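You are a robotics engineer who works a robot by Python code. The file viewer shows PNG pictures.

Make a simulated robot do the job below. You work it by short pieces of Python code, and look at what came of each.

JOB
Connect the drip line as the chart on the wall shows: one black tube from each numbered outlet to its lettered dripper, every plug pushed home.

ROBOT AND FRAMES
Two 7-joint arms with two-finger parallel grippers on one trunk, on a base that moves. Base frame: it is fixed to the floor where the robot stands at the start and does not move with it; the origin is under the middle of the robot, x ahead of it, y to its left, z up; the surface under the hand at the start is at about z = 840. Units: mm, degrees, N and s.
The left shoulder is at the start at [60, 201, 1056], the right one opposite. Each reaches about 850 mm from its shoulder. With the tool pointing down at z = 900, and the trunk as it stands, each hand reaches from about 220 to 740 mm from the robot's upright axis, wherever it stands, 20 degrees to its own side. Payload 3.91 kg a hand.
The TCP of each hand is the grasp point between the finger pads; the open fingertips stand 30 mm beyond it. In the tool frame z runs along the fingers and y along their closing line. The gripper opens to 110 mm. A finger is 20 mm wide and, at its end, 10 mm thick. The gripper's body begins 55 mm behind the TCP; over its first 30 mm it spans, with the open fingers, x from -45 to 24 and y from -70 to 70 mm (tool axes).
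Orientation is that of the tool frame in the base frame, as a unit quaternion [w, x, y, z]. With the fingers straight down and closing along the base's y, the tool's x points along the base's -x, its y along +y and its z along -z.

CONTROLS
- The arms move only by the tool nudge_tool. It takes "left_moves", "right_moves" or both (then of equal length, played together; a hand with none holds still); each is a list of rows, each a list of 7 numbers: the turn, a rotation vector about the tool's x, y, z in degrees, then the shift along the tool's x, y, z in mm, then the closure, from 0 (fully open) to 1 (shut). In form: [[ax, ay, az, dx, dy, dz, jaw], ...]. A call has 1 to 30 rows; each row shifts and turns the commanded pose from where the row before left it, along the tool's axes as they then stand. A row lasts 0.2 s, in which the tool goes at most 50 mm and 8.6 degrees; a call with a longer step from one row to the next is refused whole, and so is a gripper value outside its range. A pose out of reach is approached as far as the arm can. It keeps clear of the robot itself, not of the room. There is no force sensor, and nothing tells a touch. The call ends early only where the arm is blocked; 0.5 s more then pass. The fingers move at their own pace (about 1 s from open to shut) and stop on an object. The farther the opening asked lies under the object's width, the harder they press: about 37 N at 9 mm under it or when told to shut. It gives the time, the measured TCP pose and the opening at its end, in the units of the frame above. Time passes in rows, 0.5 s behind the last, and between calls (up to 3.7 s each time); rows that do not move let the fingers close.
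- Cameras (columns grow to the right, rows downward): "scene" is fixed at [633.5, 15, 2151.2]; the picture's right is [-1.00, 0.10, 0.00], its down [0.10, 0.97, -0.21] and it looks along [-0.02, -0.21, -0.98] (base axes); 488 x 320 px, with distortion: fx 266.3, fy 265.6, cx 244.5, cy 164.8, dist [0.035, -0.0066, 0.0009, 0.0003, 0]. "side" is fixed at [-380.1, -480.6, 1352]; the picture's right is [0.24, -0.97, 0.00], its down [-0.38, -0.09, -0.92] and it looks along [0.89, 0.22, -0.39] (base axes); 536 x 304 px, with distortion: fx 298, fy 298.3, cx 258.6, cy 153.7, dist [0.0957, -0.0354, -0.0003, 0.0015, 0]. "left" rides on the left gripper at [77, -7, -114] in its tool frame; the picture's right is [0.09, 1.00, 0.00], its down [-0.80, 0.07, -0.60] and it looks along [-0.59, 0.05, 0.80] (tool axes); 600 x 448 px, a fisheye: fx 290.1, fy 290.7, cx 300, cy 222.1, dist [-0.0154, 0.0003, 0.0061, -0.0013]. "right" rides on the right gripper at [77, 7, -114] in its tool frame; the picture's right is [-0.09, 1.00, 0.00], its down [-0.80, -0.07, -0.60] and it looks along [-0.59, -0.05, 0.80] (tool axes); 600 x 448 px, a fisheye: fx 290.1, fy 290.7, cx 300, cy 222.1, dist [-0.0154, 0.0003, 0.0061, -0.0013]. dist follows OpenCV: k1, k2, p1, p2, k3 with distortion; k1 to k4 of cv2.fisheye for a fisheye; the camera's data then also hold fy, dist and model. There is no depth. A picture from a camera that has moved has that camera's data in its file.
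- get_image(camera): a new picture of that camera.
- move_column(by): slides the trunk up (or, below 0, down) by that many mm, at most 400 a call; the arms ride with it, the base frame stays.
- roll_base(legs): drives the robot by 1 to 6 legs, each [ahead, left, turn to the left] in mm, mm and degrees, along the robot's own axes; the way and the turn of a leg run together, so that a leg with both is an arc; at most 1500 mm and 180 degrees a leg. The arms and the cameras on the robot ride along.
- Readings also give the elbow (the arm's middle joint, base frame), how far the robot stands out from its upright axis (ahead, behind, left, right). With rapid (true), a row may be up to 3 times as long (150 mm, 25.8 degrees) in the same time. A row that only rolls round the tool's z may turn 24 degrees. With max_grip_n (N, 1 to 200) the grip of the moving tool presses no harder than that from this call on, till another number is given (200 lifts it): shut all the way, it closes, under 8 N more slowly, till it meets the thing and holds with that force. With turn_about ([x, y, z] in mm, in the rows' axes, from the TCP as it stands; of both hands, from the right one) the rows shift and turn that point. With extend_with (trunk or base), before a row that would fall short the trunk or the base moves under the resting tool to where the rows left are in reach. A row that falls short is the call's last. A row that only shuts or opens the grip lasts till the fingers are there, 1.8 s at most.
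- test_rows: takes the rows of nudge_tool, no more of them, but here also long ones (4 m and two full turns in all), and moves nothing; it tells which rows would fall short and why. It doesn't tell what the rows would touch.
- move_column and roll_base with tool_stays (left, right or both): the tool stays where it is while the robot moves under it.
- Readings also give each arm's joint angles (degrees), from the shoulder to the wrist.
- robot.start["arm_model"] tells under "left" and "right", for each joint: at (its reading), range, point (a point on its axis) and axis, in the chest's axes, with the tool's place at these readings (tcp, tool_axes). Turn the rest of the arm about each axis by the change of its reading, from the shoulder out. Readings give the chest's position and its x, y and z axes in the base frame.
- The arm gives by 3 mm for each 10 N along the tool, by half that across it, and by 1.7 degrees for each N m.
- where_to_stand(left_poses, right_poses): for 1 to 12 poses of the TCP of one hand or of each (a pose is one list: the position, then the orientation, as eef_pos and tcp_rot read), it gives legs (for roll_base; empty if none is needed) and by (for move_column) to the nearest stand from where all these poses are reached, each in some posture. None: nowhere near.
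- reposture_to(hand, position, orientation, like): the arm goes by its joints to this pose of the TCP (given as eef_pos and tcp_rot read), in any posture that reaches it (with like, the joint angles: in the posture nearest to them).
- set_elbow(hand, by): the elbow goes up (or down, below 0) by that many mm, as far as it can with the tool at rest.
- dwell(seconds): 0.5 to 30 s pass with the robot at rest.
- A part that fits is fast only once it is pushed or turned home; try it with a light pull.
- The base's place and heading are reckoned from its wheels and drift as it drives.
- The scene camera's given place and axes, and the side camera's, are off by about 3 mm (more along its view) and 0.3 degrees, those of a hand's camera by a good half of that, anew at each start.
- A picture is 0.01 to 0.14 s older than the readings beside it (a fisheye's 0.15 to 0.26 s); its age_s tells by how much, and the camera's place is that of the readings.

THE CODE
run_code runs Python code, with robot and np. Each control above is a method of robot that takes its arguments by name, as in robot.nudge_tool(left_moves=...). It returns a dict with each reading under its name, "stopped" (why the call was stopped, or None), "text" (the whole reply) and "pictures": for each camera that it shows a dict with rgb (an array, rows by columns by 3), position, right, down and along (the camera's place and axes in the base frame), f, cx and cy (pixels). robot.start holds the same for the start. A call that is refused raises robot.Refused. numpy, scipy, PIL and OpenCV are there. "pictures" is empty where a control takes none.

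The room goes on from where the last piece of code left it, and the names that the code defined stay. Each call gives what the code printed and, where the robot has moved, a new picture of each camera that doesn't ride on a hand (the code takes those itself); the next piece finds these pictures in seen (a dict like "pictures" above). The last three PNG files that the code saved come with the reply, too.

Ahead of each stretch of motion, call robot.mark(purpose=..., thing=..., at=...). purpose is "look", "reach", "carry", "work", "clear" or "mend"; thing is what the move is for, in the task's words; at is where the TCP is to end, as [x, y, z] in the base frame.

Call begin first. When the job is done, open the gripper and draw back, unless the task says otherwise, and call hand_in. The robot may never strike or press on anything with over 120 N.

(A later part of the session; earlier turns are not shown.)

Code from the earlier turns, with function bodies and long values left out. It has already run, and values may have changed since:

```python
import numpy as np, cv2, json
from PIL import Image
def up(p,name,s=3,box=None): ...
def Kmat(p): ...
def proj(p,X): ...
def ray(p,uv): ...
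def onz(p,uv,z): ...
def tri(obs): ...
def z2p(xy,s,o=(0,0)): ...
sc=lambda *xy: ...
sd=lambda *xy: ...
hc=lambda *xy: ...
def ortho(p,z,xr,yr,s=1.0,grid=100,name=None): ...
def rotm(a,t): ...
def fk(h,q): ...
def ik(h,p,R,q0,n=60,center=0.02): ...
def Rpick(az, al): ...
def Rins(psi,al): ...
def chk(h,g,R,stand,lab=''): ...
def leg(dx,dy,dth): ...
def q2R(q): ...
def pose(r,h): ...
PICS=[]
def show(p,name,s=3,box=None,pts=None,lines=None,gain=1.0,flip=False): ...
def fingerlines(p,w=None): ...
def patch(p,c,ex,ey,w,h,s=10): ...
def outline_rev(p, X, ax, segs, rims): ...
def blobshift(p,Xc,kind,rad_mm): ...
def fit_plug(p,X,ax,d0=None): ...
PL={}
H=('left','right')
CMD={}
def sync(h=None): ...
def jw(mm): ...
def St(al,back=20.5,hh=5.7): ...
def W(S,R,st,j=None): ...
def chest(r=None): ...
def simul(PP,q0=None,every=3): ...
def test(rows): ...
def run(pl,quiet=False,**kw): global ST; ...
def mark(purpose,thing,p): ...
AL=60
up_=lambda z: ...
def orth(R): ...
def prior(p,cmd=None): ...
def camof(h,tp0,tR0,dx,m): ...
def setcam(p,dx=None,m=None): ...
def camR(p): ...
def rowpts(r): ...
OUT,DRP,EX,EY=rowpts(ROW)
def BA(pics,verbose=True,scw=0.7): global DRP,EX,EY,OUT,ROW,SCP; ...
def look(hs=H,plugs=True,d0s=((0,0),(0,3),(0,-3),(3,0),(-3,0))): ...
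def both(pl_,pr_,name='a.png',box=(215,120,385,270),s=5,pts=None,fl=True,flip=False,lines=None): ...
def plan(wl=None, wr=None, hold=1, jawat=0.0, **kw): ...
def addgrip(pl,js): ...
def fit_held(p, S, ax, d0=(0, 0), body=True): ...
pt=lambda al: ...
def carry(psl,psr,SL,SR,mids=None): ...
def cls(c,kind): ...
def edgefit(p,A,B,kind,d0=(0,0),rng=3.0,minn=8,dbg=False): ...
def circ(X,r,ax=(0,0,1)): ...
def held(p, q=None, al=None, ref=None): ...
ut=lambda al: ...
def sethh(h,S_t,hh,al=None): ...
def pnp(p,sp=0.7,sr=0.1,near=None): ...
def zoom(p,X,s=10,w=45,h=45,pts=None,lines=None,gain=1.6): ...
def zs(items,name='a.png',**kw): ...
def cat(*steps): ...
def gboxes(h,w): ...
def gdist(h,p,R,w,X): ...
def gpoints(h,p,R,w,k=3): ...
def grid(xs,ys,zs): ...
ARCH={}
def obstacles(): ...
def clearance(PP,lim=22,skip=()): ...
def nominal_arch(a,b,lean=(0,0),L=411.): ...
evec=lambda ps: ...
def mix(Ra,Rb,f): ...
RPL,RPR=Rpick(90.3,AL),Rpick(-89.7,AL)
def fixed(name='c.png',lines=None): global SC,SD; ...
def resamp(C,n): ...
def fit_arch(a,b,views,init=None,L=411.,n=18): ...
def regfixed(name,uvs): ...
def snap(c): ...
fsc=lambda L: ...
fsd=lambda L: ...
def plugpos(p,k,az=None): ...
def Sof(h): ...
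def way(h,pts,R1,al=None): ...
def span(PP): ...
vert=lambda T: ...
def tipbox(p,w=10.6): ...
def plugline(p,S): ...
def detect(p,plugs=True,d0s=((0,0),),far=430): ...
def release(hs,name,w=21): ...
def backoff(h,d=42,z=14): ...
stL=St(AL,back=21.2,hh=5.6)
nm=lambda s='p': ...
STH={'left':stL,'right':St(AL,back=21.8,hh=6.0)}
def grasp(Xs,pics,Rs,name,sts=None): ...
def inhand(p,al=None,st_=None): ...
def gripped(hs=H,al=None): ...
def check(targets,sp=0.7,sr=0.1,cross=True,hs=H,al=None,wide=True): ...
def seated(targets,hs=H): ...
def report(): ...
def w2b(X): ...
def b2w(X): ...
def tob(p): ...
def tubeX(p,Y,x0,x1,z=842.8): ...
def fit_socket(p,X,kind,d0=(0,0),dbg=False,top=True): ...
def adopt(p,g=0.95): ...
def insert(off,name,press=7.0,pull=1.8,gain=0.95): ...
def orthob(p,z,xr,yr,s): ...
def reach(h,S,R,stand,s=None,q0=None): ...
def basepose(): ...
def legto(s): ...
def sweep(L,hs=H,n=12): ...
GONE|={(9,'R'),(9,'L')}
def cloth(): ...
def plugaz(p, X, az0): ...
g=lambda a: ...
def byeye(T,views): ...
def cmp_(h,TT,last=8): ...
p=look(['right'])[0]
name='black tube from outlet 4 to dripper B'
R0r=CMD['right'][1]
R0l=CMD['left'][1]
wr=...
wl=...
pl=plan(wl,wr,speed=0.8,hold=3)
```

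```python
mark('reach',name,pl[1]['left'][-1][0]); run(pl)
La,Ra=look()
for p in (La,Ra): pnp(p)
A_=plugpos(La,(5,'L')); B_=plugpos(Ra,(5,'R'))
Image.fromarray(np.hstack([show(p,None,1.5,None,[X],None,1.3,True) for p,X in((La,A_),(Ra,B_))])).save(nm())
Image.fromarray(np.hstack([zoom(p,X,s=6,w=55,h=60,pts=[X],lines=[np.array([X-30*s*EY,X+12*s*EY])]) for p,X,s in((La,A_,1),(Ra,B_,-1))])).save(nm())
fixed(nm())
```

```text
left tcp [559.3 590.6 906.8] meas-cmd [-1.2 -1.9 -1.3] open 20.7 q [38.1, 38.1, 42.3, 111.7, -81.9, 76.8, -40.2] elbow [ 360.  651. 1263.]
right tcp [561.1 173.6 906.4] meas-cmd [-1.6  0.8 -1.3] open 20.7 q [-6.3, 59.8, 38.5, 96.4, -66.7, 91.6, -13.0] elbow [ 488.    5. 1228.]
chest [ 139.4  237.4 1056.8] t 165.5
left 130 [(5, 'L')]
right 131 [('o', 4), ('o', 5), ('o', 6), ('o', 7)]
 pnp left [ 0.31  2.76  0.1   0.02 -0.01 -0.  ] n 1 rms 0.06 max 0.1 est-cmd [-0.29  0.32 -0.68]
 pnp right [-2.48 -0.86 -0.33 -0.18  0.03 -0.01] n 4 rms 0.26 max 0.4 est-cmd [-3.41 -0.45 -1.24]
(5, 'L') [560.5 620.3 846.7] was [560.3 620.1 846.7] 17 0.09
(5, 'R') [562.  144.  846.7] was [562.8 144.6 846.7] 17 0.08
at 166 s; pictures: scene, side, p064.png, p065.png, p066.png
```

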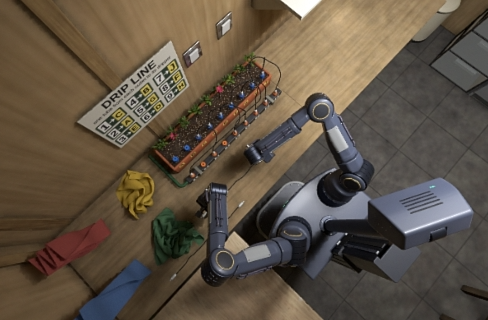

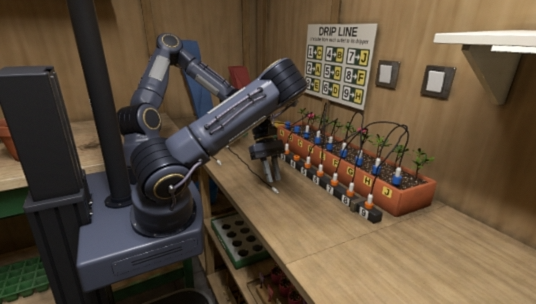

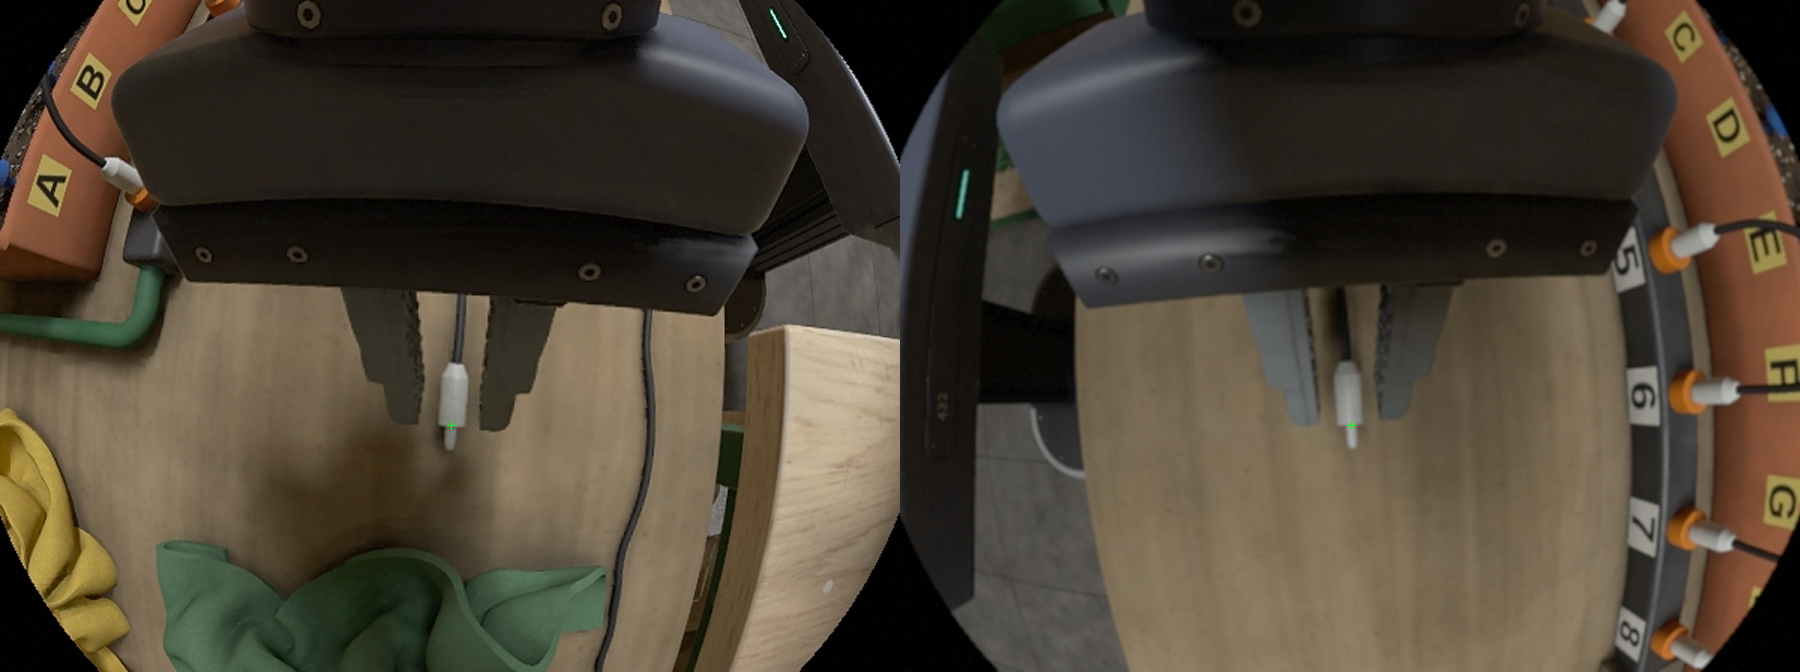

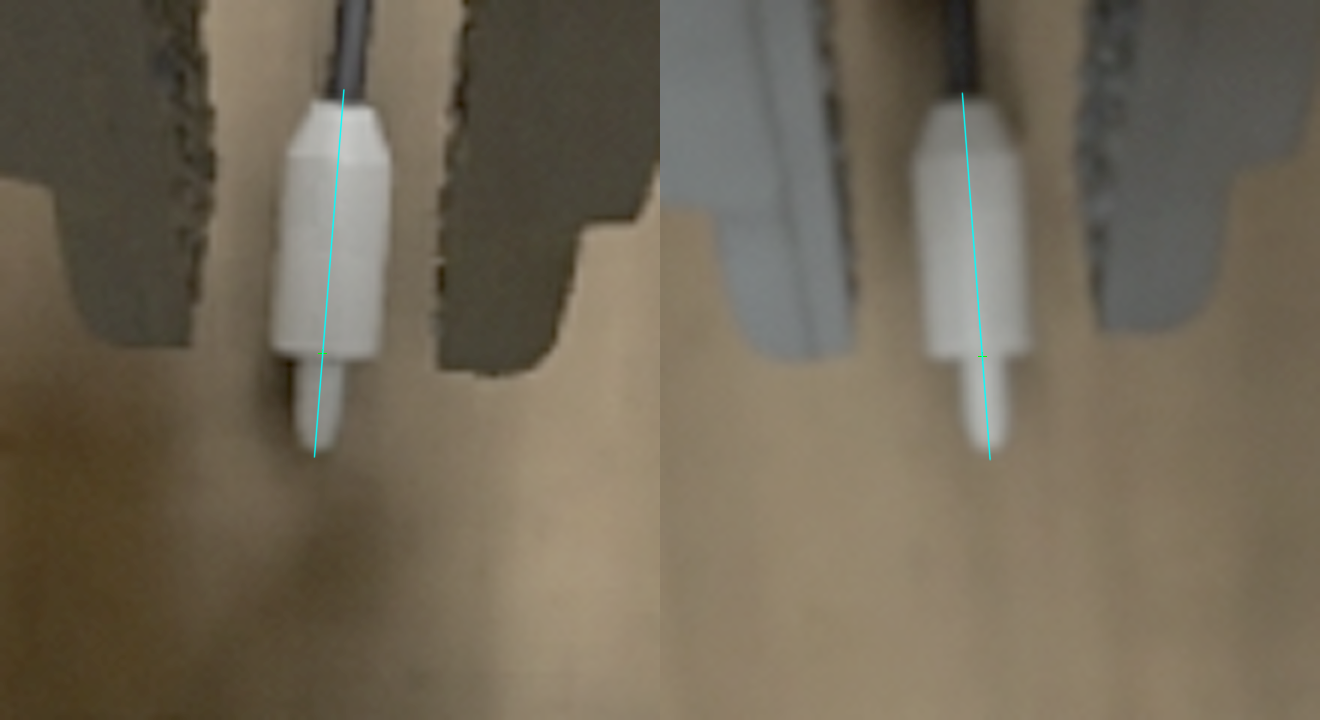

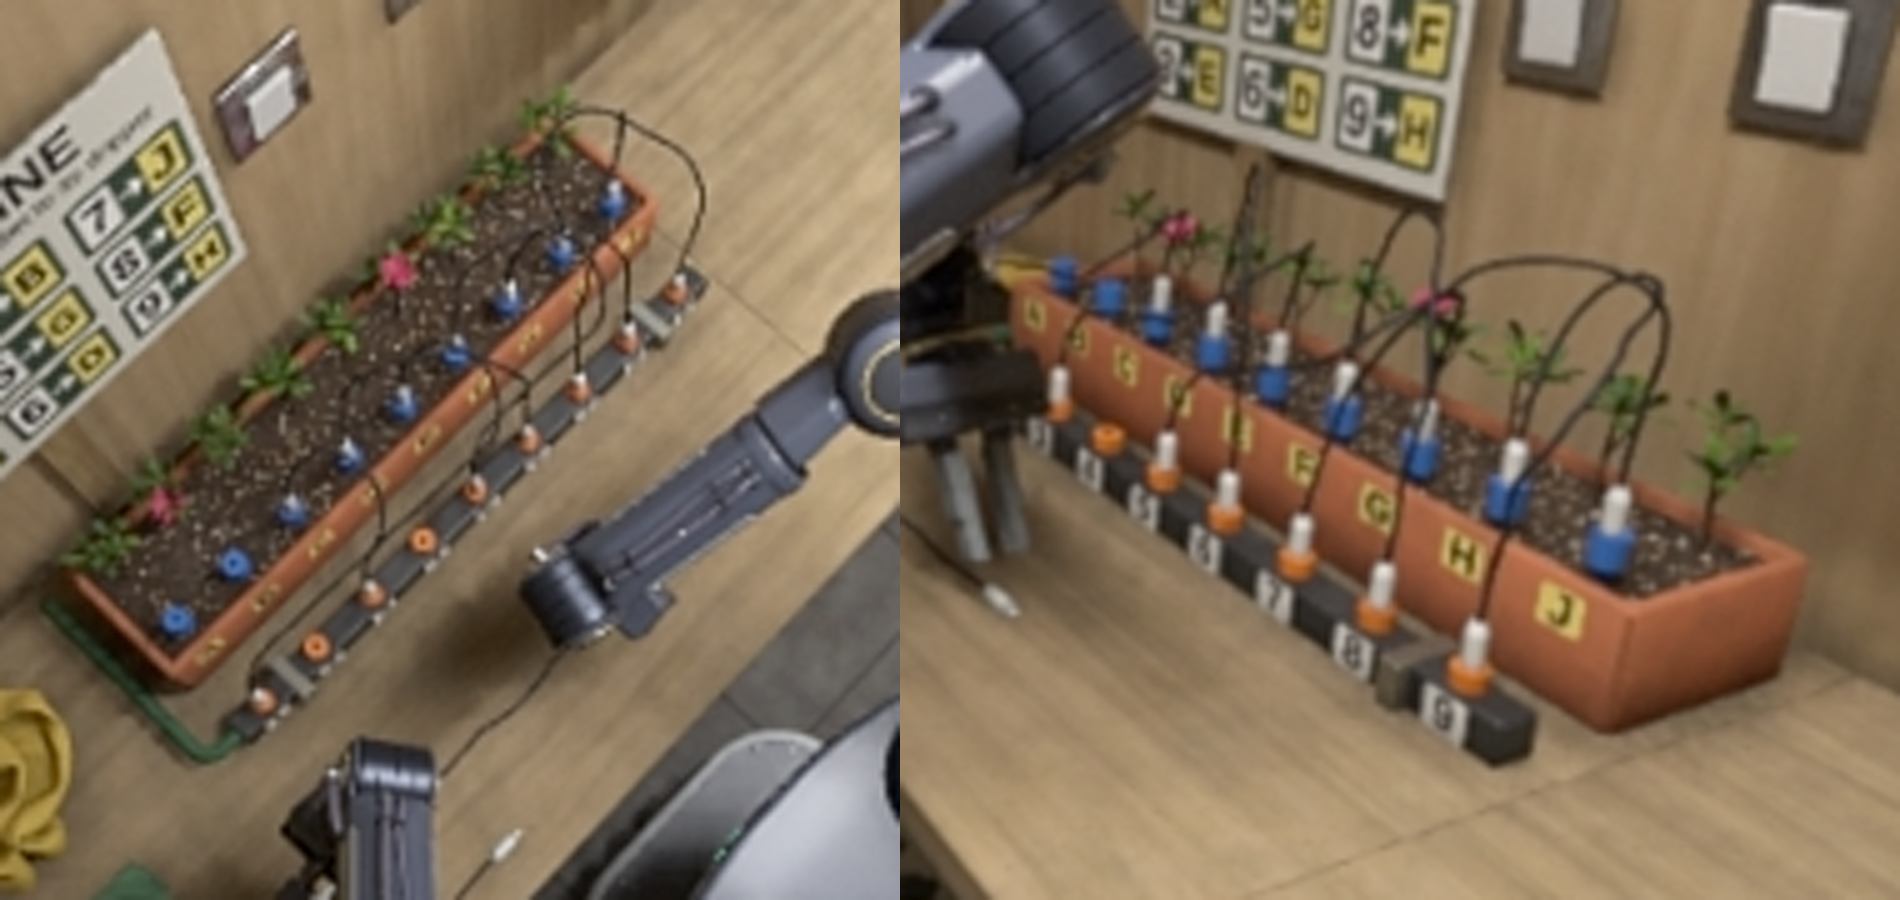

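```python
grasp({'left':A_+[0,-1.5,0],'right':B_},[La,Ra],{'left':RPL,'right':RPR},name)
GONE|={(5,'L'),(5,'R')}
ps=gripped()
```

```text
left tcp [557.1 588.8 872.9] meas-cmd [-3.5 -2.4  0.8] open 10.4 q [37.3, 42.6, 38.9, 112.2, -86.3, 74.7, -36.0] elbow [ 377.  655. 1244.]
right tcp [564.3 172.6 871.8] meas-cmd [2.4 0.4 0.1] open 10.8 q [-6.2, 63.5, 35.8, 95.9, -69.2, 88.5, -11.6] elbow [ 500.   14. 1210.]
chest [ 139.4  237.5 1056.8] t 167.6
left 134 []
right 135 [('o', 4), ('o', 5), ('o', 6)]
 pnp left [0. 0. 0. 0. 0. 0.] n 0 rms 0.00 max 0.0 est-cmd [-3.14 -1.65  0.82]
left in hand [11.5 -0.1 36.7] hh seen 4.8 back 22.0 17
 pnp right [-1.53 -0.88 -0.08 -0.11  0.    0.  ] n 3 rms 0.23 max 0.5 est-cmd [0.57 0.11 0.39]
right in hand [11.4 -0.2 36. ] hh seen 5.5 back 21.6 17
at 168 s; pictures: scene, side, p067.png
```

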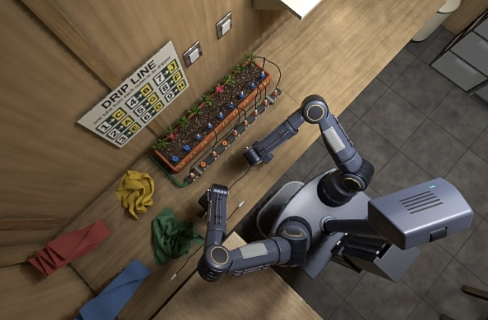

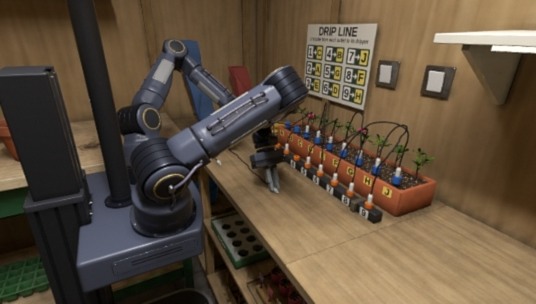

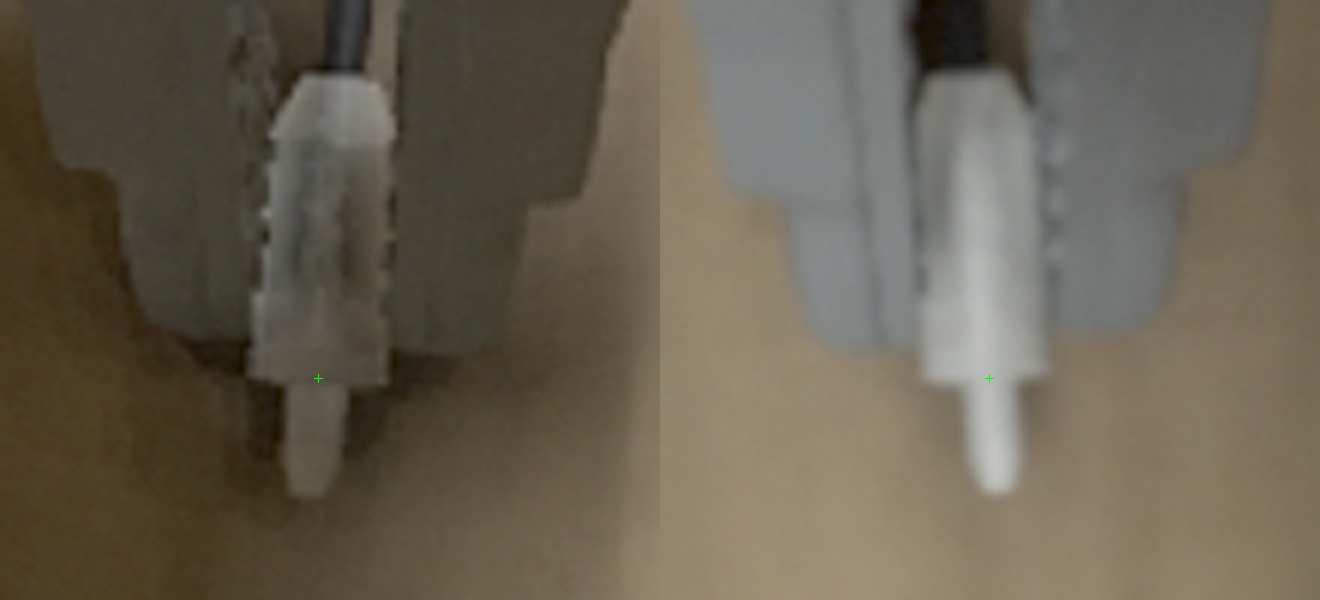

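```python
TL,TR=DRP[1],OUT[3]
for i in (92,93): 
    R=PICS[i]['tR']; print(np.degrees(np.arctan2(R[1,2],R[0,2])))
RL,RR=Rins(-66,AL),Rins(14,AL)
wl=way('left',[(Sof('left')+[0,-15,55],0.04),([660,565,1010],0.5),([790,TL[1]+50,1050],0.95),(TL+[-5,10,42],1),(TL+up_(16),1)],RL)
wr=way('right',[(Sof('right')+[0,12,48],0.04),([605,215,965],0.55),([662,TR[1]-26,960],0.95),(TR+[-16,-5,34],1),(TR+up_(16),1)],RR)
pl=plan(wl,wr,speed=0.8,hold=3); clearance(pl[1]); simul(pl[1]); print(test(pl[0])); span(pl[1])
```

```text
-65.59443613796417
11.673306655529279
  near: left sockets row 22 / 26 21 tip [819. 439. 948.] 
  near: left plants row 22 / 26 17 body [ 885.  530. 1030.] 
  near: right sockets row 22 / 26 20 tip [732. 279. 884.] 
  hand-hand min 66 at row 1
left 2 [ 35.  32.  40. 109. -71.  72. -47.] e0 wrist [ 566.  495. 1125.]
left 5 [ 38.  28.  41.  99. -54.  68. -60.] e0 wrist [ 590.  533. 1178.]
left 8 [ 40.  28.  43.  89. -39.  69. -70.] e0 wrist [ 611.  574. 1219.]
left 11 [ 41.  30.  43.  78. -26.  72. -76.] e0 wrist [ 632.  613. 1245.]
left 14 [ 40.  38.  45.  67. -15.  72. -78.] e0 wrist [ 666.  643. 1236.]
left 17 [ 39.  46.  47.  58.  -5.  71. -79.] e0 wrist [ 699.  662. 1210.]
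left 20 [ 36.  57.  48.  54.  -0.  63. -82.] e0 wrist [ 736.  641. 1137.]
left 23 [ 34.  61.  46.  53.   1.  59. -84.] e0 wrist [ 747.  625. 1095.]
left 25 [ 34.  61.  45.  53.   1.  59. -85.] e0 wrist [ 747.  625. 1095.]
right 2 [-10.  53.  34.  97. -61.  84. -11.] e0 wrist [ 557.  270. 1114.]
right 5 [-10.  44.  32. 100. -57.  71.  -3.] e0 wrist [ 548.  243. 1152.]
right 8 [-10.  37.  29. 105. -57.  58.   9.] e0 wrist [ 530.  220. 1176.]
right 11 [-13.  31.  25. 110. -61.  44.  26.] e0 wrist [ 508.  204. 1184.]
right 14 [-21.  30.  13. 115. -82.  30.  60.] e0 wrist [ 492.  199. 1157.]
right 17 [ -23.   35.   11.  118. -119.   34.  109.] e0 wrist [ 478.  207. 1120.]
right 20 [ -16.   49.   18.  111. -138.   46.  127.] e0 wrist [ 511.  231. 1060.]
right 23 [ -12.   57.   20.  105. -142.   48.  126.] e0 wrist [ 538.  241. 1030.]
right 25 [ -11.   57.   22.  105. -142.   49.  124.] e0 wrist [ 538.  241. 1030.]
every row is in reach
span [411 397 386 377 368 360 352 345 337 331 324 317 308 299 292 285 279 275 270 249 222 199 188 188 188 188]
at 168 s; pictures: scene, side
```

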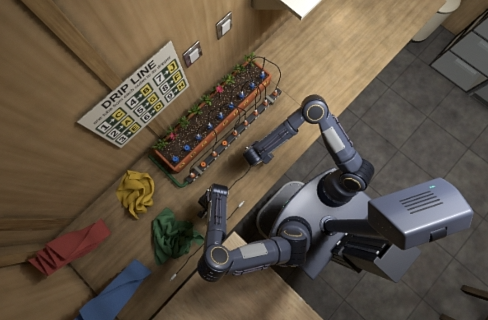

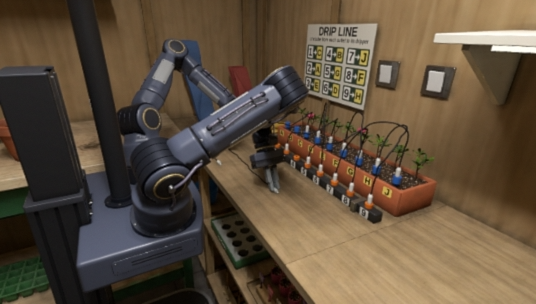

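```python
RL=Rins(-63,AL)
wl=way('left',[(Sof('left')+[0,-15,55],0.04),([660,565,1010],0.5),([790,TL[1]+50,1050],0.95),(TL+[-5,10,42],1),(TL+up_(16),1)],RL)
pl=plan(wl,wr,speed=0.8,hold=3); clearance(pl[1],lim=35); print(test(pl[0]))
sc=snap('scene'); sd=snap('side')
L_=[ARCH[k] for k in('1C','3E','6D')]
Image.fromarray(np.hstack([show(sc,None,9,(150,100,250,200),None,L_,1.3,False),show(sd,None,9,(260,90,360,190),None,L_,1.3,False)])).save(nm())
```

```text
near: left sockets row 22 / 26 21 tip [819. 439. 948.] 
  near: left plants row 22 / 26 21 body [ 885.  530. 1030.] 
  near: left arch1C row 22 / 26 28 body [741. 471. 975.] [100, 104, 103, 99, 98, 100, 106, 116, 116, 112, 109, 105, 96, 89, 85, 81, 77, 77, 80, 70, 58, 43, 28, 28, 28, 28]
  near: right manifold row 22 / 26 32 tip [735. 277. 872.] 
  near: right sockets row 22 / 26 20 tip [732. 279. 884.] 
  near: right arch3E row 22 / 26 31 body [ 725.  217. 1014.] [91, 90, 88, 84, 80, 76, 75, 77, 82, 87, 94, 99, 96, 91, 84, 78, 73, 67, 62, 52, 48, 34, 31, 31, 31, 31]
  hand-hand min 66 at row 1
every row is in reach
at 168 s; pictures: scene, side, p068.png
```

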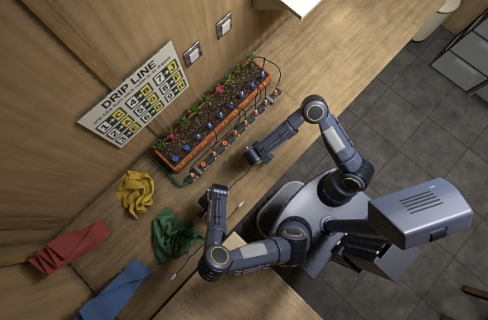

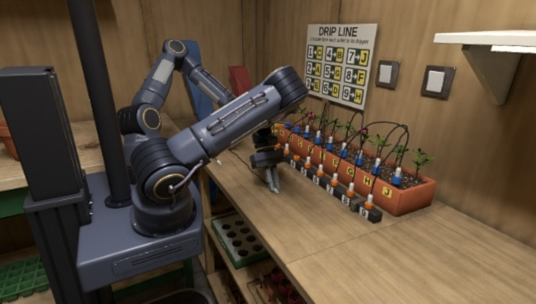

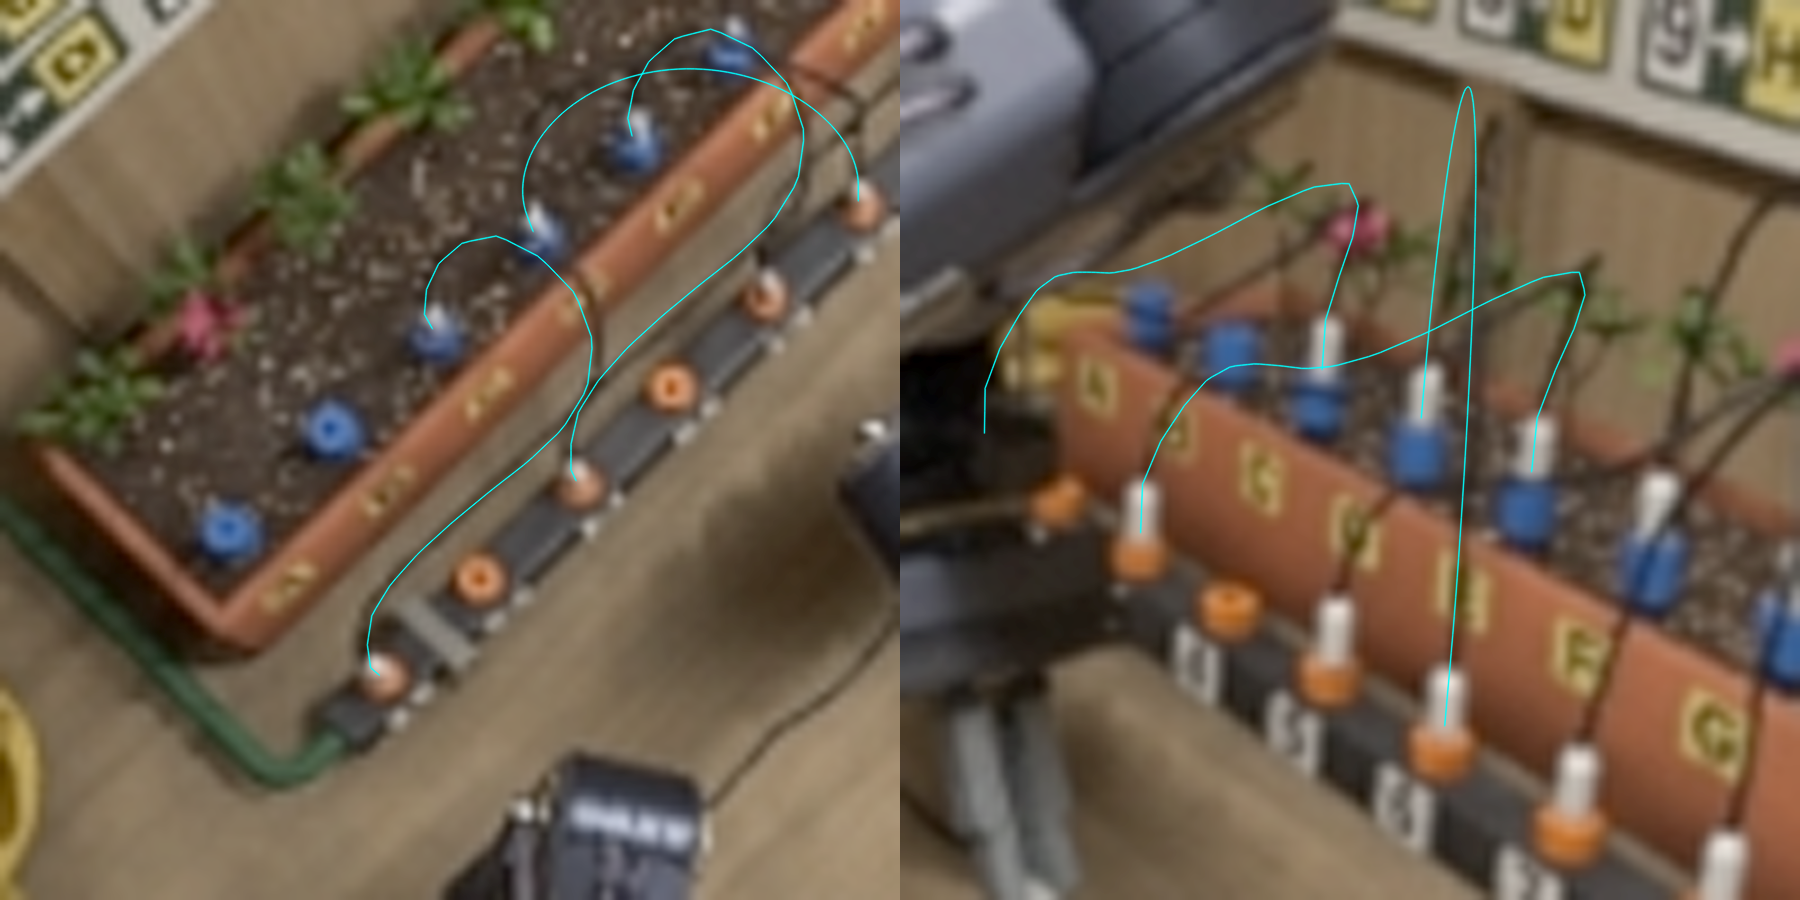

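```python
mark('carry',name,pl[1]['left'][-1][0]); run(pl)
ps,off=check({'left':TL,'right':TR}); fixed(nm())
```

```text
left tcp [816.3 459.2 991.4] meas-cmd [-1.8 -2.7 -0.6] open 10.4 q [42.3, 68.2, 68.8, 58.2, -25.6, 56.6, -69.9] elbow [ 428.  677. 1103.]
right tcp [711.4 285.2 929.2] meas-cmd [1.4 1.7 1.5] open 10.8 q [-0.9, 62.3, 36.4, 104.6, -142.6, 56.3, 113.2] elbow [ 496.  -14. 1205.]
chest [ 139.9  237.5 1056.6] t 172.8
left 138 [('d', 0), ('d', 1), ('d', 2)]
right 139 [('o', 0), ('o', 1), ('o', 2), ('o', 3), ('o', 4), ('o', 5), ('d', 0), ('d', 2), ('d', 4), ('d', 5), ('d', 6), ('d', 7)]
 pnp left [ 1.37  0.06  0.8  -0.05 -0.02  0.02] n 3 rms 0.20 max 0.4 est-cmd [ 0.49 -1.07  0.74]
 pnp right [-0.54 -2.33 -0.08 -0.    0.05  0.  ] n 12 rms 0.49 max 2.0 est-cmd [ 1.08 -0.24  1.43]
  held left by left [ 0.3 -0.7] 15 -0.43 0.31
   left in tool [11.9  0.  36.8] was [11.5 -0.1 36.7]
left shoulder - socket [ 0.6 -1.  16.5]
   right in tool [11.4 -0.2 36. ] was [11.4 -0.2 36. ]
right shoulder - socket [ 1.2 -0.4 17.5]
at 173 s; pictures: scene, side, p069.png, p070.png, p071.png
```

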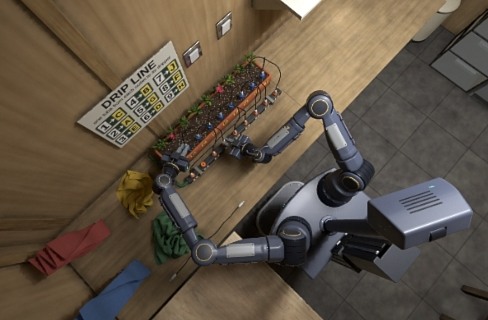

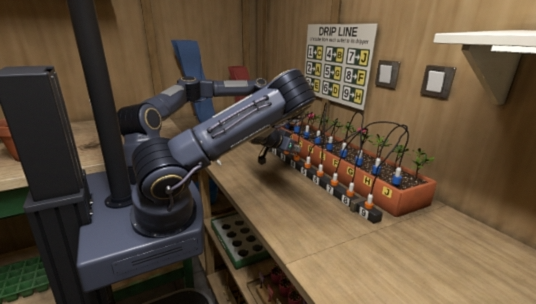

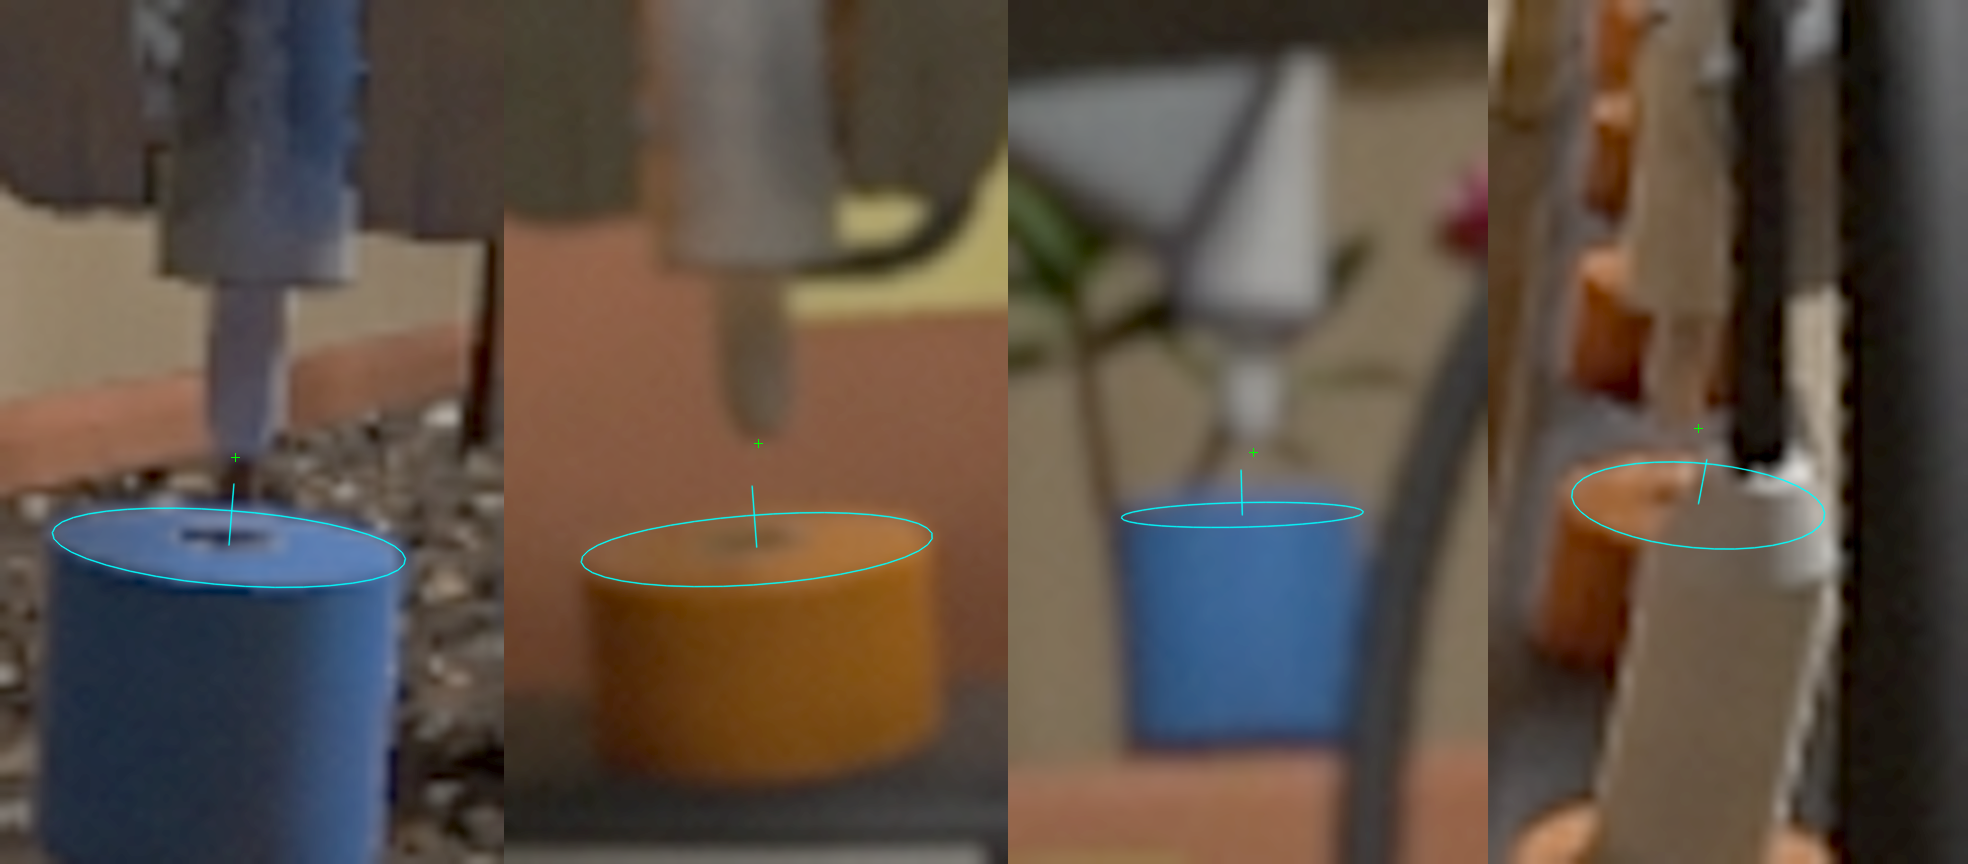

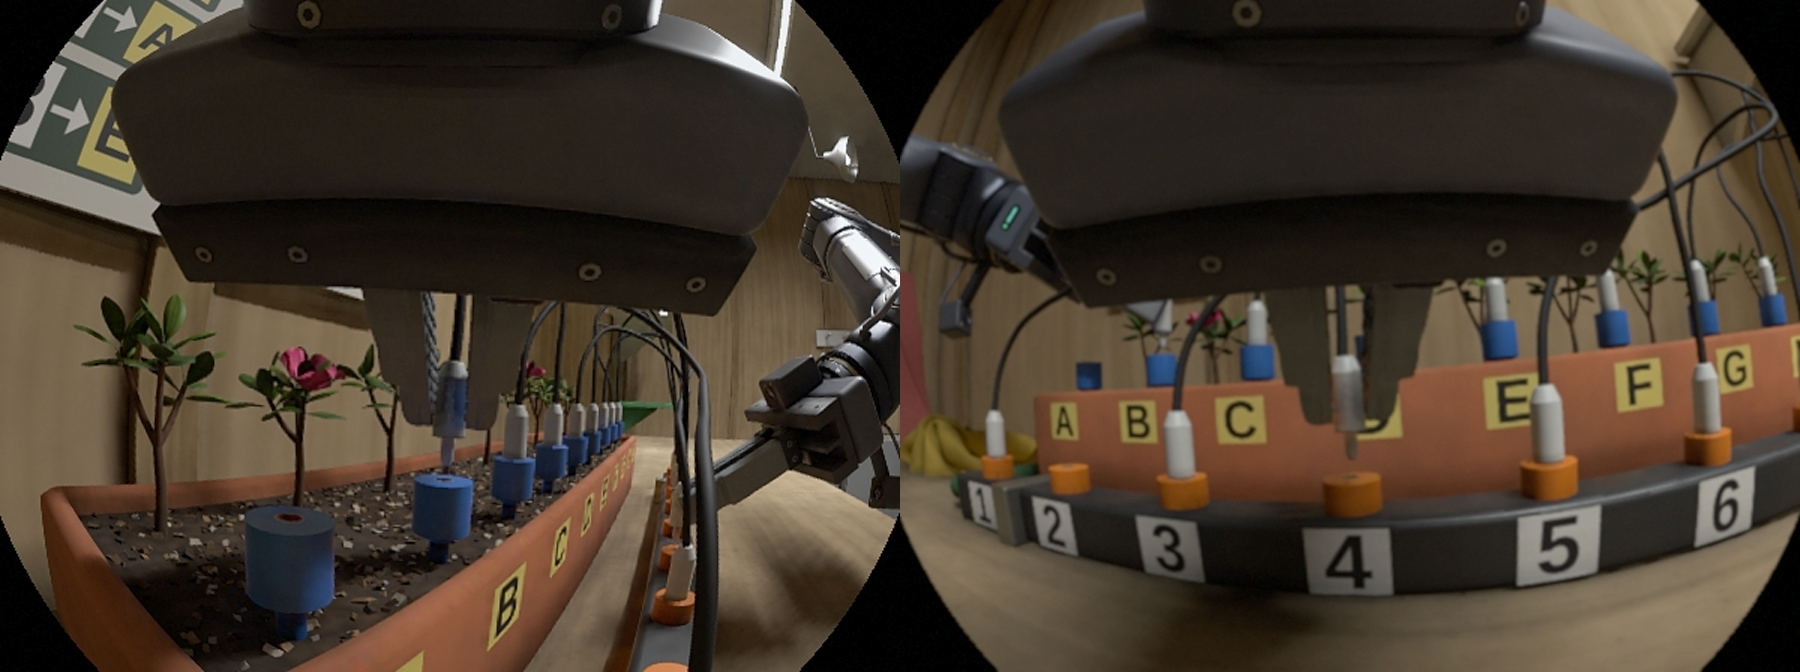

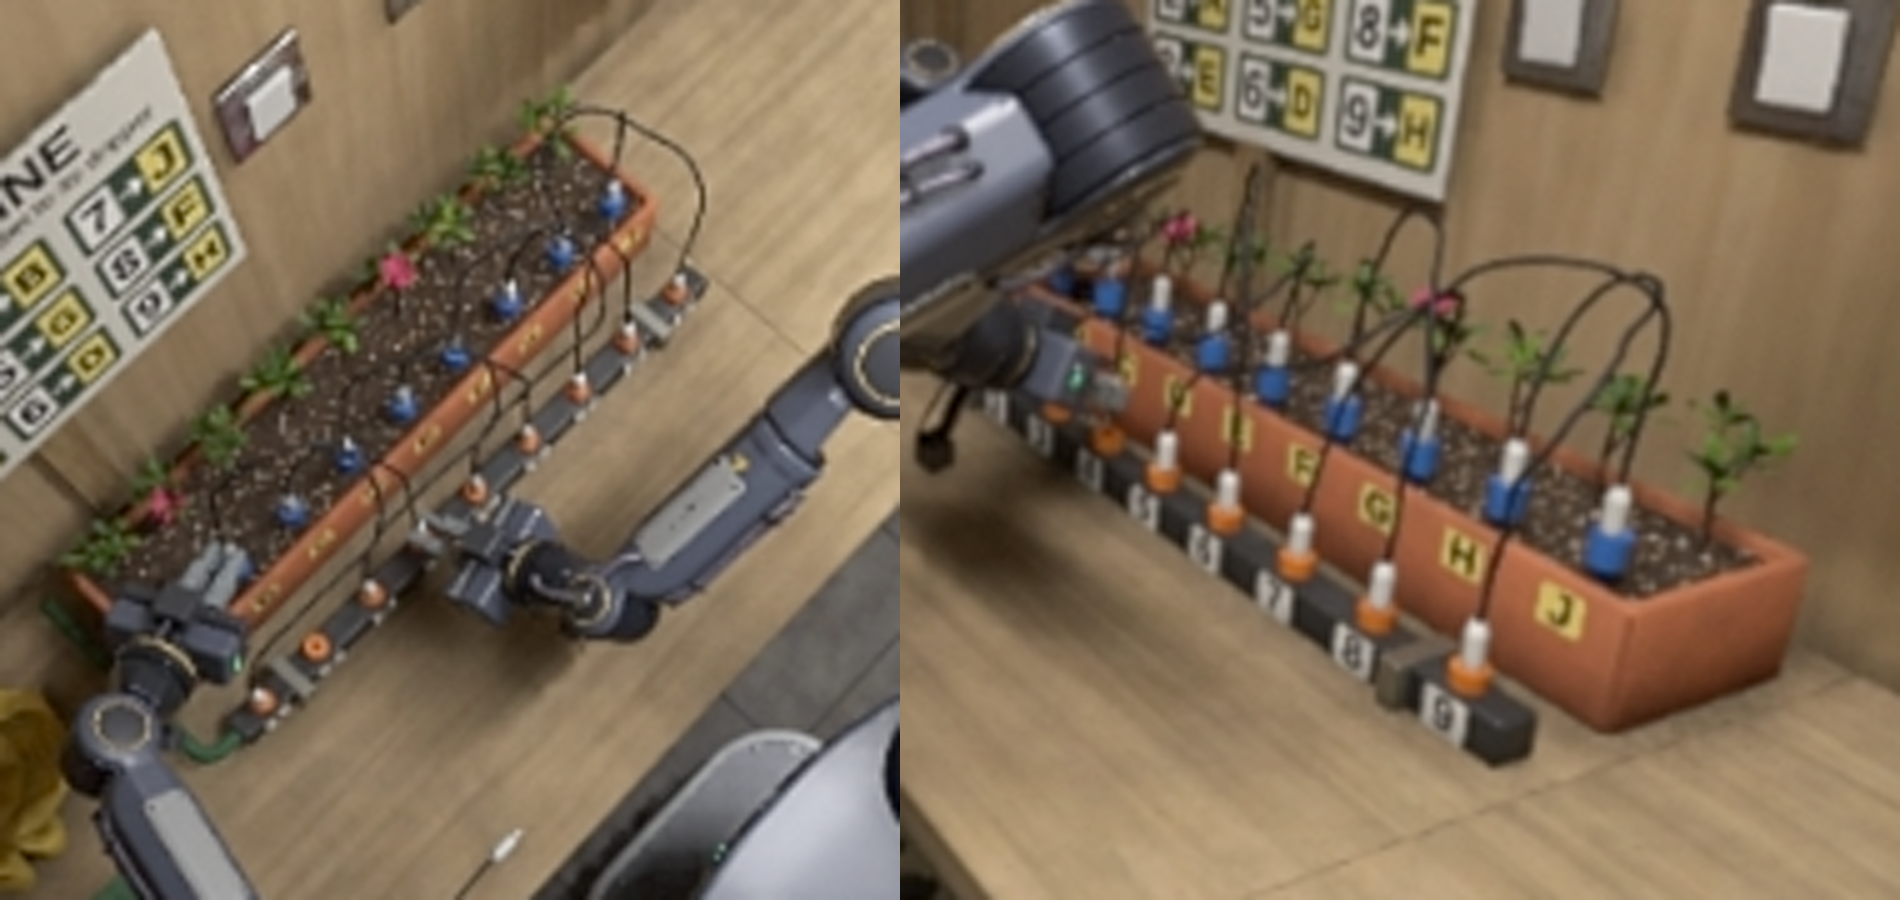

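```python
oL=byeye(TL,[(ps['left'],9,(227,541),(240,460)),(ps['right'],12,(1238,503),(1253,438))])
oR=byeye(TR,[(ps['right'],9,(754,545),(759,437)),(ps['left'],12,(1685,497),(1673,425))])
if np.linalg.norm(oL-off['left'])<1.2 and np.linalg.norm(oR-off['right'])<1.4:
    insert({'left':oL,'right':oR},name); ps=seated({'left':TL,'right':TR})
```

```text
offset [ 0.4 -1.5 16.1] res px [-0.   0.3  0.1 -0.5]
offset [ 2.3 -0.3 17.5] res px [ 0.  -0.2  0.   0.3]
left tcp [816.4 461.6 974.9] meas-cmd [-1.3 -1.7 -2.7] open 10.4 q [42.7, 69.7, 69.0, 58.1, -26.8, 56.5, -70.4] elbow [ 427.  680. 1089.]
right tcp [710.1 284.  910. ] meas-cmd [ 2.3  0.2 -2.1] open 10.8 q [-0.3, 64.3, 35.7, 104.8, -145.2, 57.1, 114.7] elbow [ 501.  -13. 1192.]
chest [ 139.5  236.7 1054.6] t 175.7
left 142 [('o', 2), ('d', 1)]
right 143 [('o', 0), ('o', 1), ('o', 2), ('o', 3), ('o', 4), ('o', 5), ('d', 1), ('d', 2), ('d', 5), ('d', 6), ('d', 7)]
 pnp left [ 1.61  1.22  1.08 -0.09  0.13 -0.01] n 2 rms 0.08 max 0.1 est-cmd [ 0.59 -0.81 -1.07]
 pnp right [-0.09 -0.81  0.94  0.02  0.39 -0.03] n 11 rms 0.31 max 1.1 est-cmd [ 1.72 -0.21 -0.54]
left shoulder (if not slipped) - socket [-0.   0.5  0.5]
right shoulder (if not slipped) - socket [-0.6  0.1 -0.3]
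at 176 s; pictures: scene, side, p072.png
```

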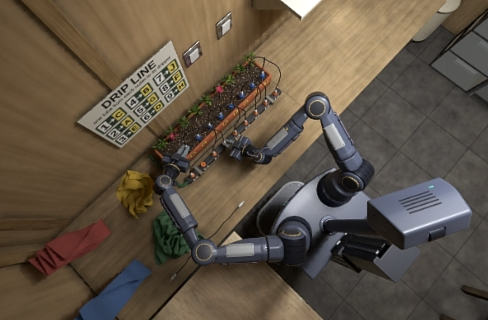

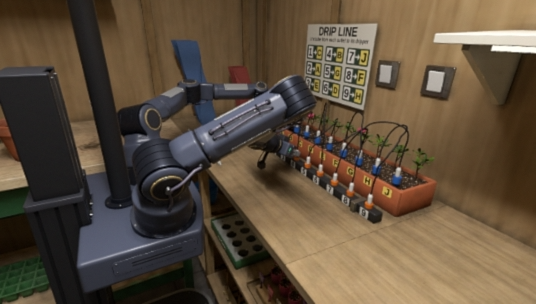

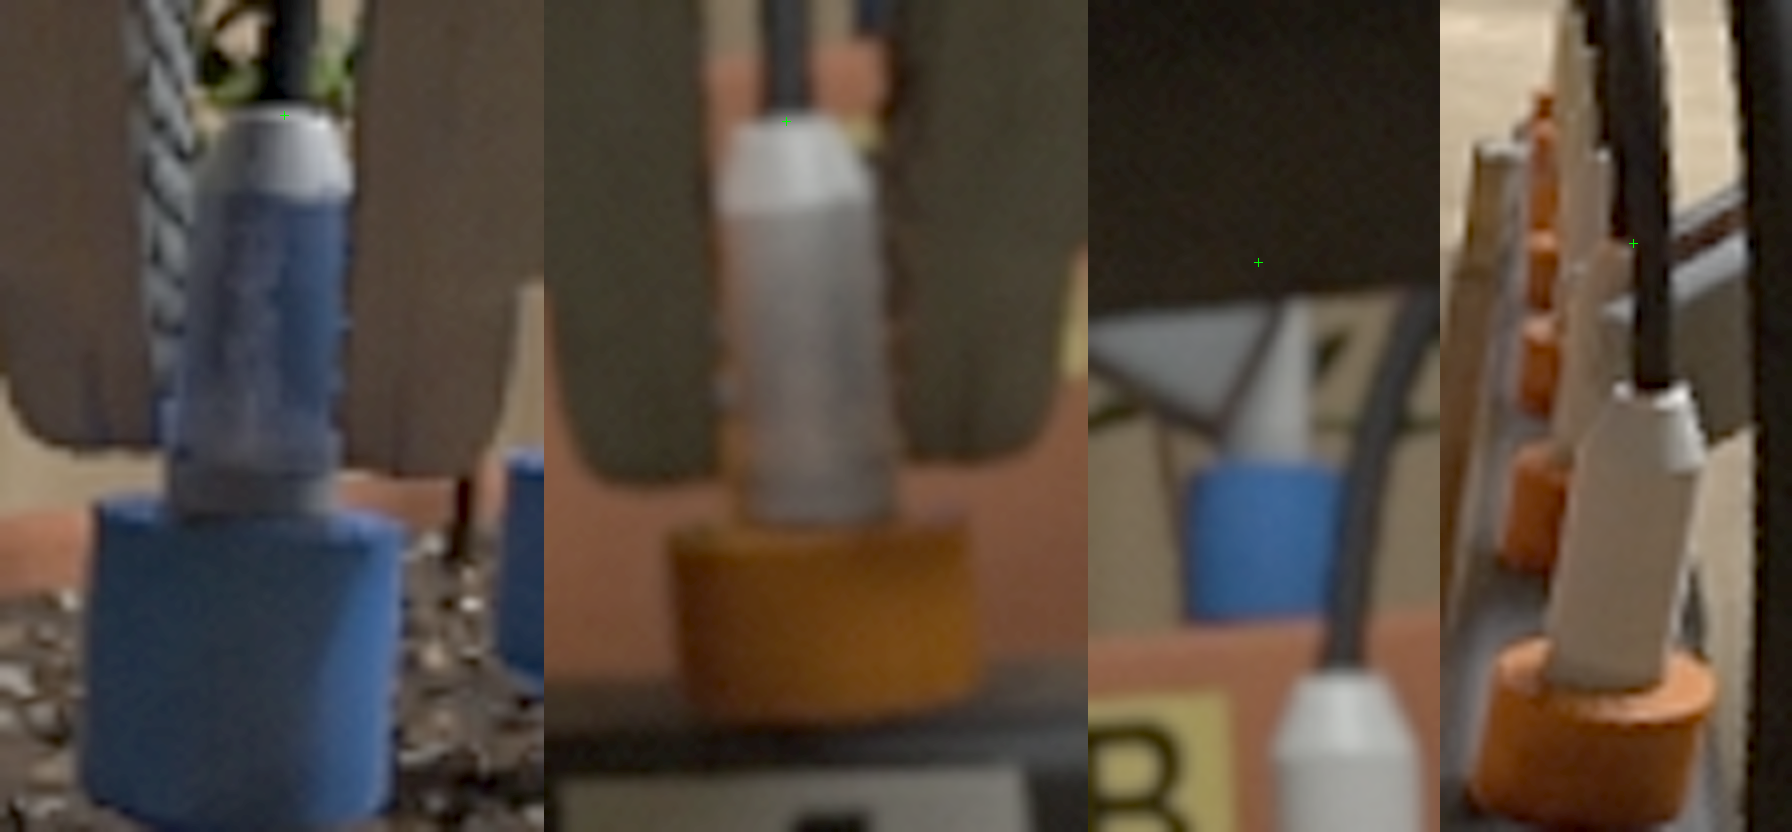

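```python
release(H,name,21)
for p in look(): pnp(p,1.0,0.2); adopt(p)
ARCH['4B']=ARCH['6D']+(OUT[3]-OUT[5])
name='black tube from outlet 2 to dripper A'
R0r=CMD['right'][1]; R0l=CMD['left'][1]
wl=[backoff('left',45,18), W([765,600,1025],mix(R0l,RPL,0.12),stL), W([620,770,1010],mix(R0l,RPL,0.55),stL), W([490,885,935],mix(R0l,RPL,0.95),stL), W(PL[(8,'L')]+up_(36),RPL,stL)]
wr=[backoff('right',45,14), W([635,290,950],mix(R0r,RPR,0.15),STH['right']), W([550,340,955],mix(R0r,RPR,0.55),STH['right']), W([482,422,920],mix(R0r,RPR,0.95),STH['right']), W(PL[(8,'R')]+up_(36),RPR,STH['right'])]
pl=plan(wl,wr,speed=0.8,hold=3); clearance(pl[1],lim=30); simul(pl[1]); print(test(pl[0])); print(list(obstacles().keys()))
```

```text
left 144 [('d', 0), ('d', 1), ('d', 2)]
right 145 [('o', 0), ('o', 1), ('o', 2), ('o', 3), ('o', 5), ('d', 1), ('d', 3), ('d', 5), ('d', 6), ('d', 7)]
 pnp left [ 1.41  0.42  1.42 -0.23 -0.03  0.02] n 3 rms 0.78 max 1.8 est-cmd [ 0.38 -0.07  1.61]
 pnp right [ 0.69 -0.41  0.52 -0.02  0.74  0.02] n 10 rms 0.37 max 1.3 est-cmd [ 2.92 -0.85  0.46]
  near: left sockets row 0 / 26 17 tip [821. 445. 948.] 
  near: left plants row 0 / 26 26 body [ 885.  530. 1030.] 
  near: left arch4B row 0 / 26 15 tip [830. 439. 976.] [14, 40, 71, 104, 137, 169, 197, 224, 251, 278, 306, 330, 345, 357, 367, 379, 390, 399, 402, 401, 404, 411, 415, 415, 415, 415]
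  near: right manifold row 0 / 26 20 tip [720. 271. 872.] 
  near: right sockets row 0 / 26 14 tip [726. 283. 884.] 
  near: right arch4B row 0 / 26 14 tip [735. 289. 912.] [13, 34, 50, 62, 75, 87, 97, 107, 118, 129, 136, 140, 147, 157, 170, 182, 192, 203, 216, 232, 247, 259, 265, 265, 265, 265]
  hand-hand min 66 at row 22
left 2 [ 48.  63.  68.  56. -22.  65. -74.] e0 wrist [ 710.  686. 1121.]
left 5 [ 49.  55.  64.  46. -21.  81. -79.] e0 wrist [ 685.  756. 1189.]
left 8 [ 52.  46.  56.  49. -24.  87. -87.] e0 wrist [ 647.  782. 1225.]
left 11 [ 56.  38.  49.  56. -29.  86. -96.] e0 wrist [ 608.  794. 1245.]
left 14 [  60.   30.   41.   68.  -35.   77. -103.] e0 wrist [ 568.  791. 1231.]
left 17 [  62.   24.   33.   82.  -45.   62. -104.] e0 wrist [ 526.  779. 1192.]
left 20 [ 61.  22.  21.  94. -61.  46. -96.] e0 wrist [ 482.  774. 1129.]
left 23 [ 59.  25.  13.  96. -70.  38. -89.] e0 wrist [ 464.  780. 1086.]
left 25 [ 57.  25.  11.  96. -69.  38. -89.] e0 wrist [ 464.  780. 1086.]
right 2 [  -2.   56.   37.  115. -137.   58.  113.] e0 wrist [ 489.  232. 1052.]
right 5 [  -9.   45.   38.  115. -111.   50.   92.] e0 wrist [ 472.  245. 1119.]
right 8 [-16.  43.  36. 108. -85.  51.  62.] e0 wrist [ 473.  280. 1155.]
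right 11 [-23.  47.  37.  99. -67.  61.  38.] e0 wrist [ 478.  330. 1179.]
right 14 [-31.  55.  34.  86. -56.  74.  20.] e0 wrist [ 483.  396. 1179.]
right 17 [-41.  66.  30.  70. -48.  88.   5.] e0 wrist [ 483.  473. 1158.]
right 20 [-51.  79.  24.  52. -42. 100. -10.] e0 wrist [ 475.  547. 1117.]
right 23 [-55.  84.  18.  46. -37. 100. -15.] e0 wrist [ 469.  568. 1085.]
right 25 [-56.  83.  15.  46. -34. 100. -16.] e0 wrist [ 469.  568. 1085.]
every row is in reach
['manifold', 'planter', 'sockets', 'plants', 'arch9H', 'arch7J', 'arch5G', 'arch8F', 'arch3E', 'arch6D', 'arch1C', 'arch4B']
at 177 s; pictures: scene, side
```

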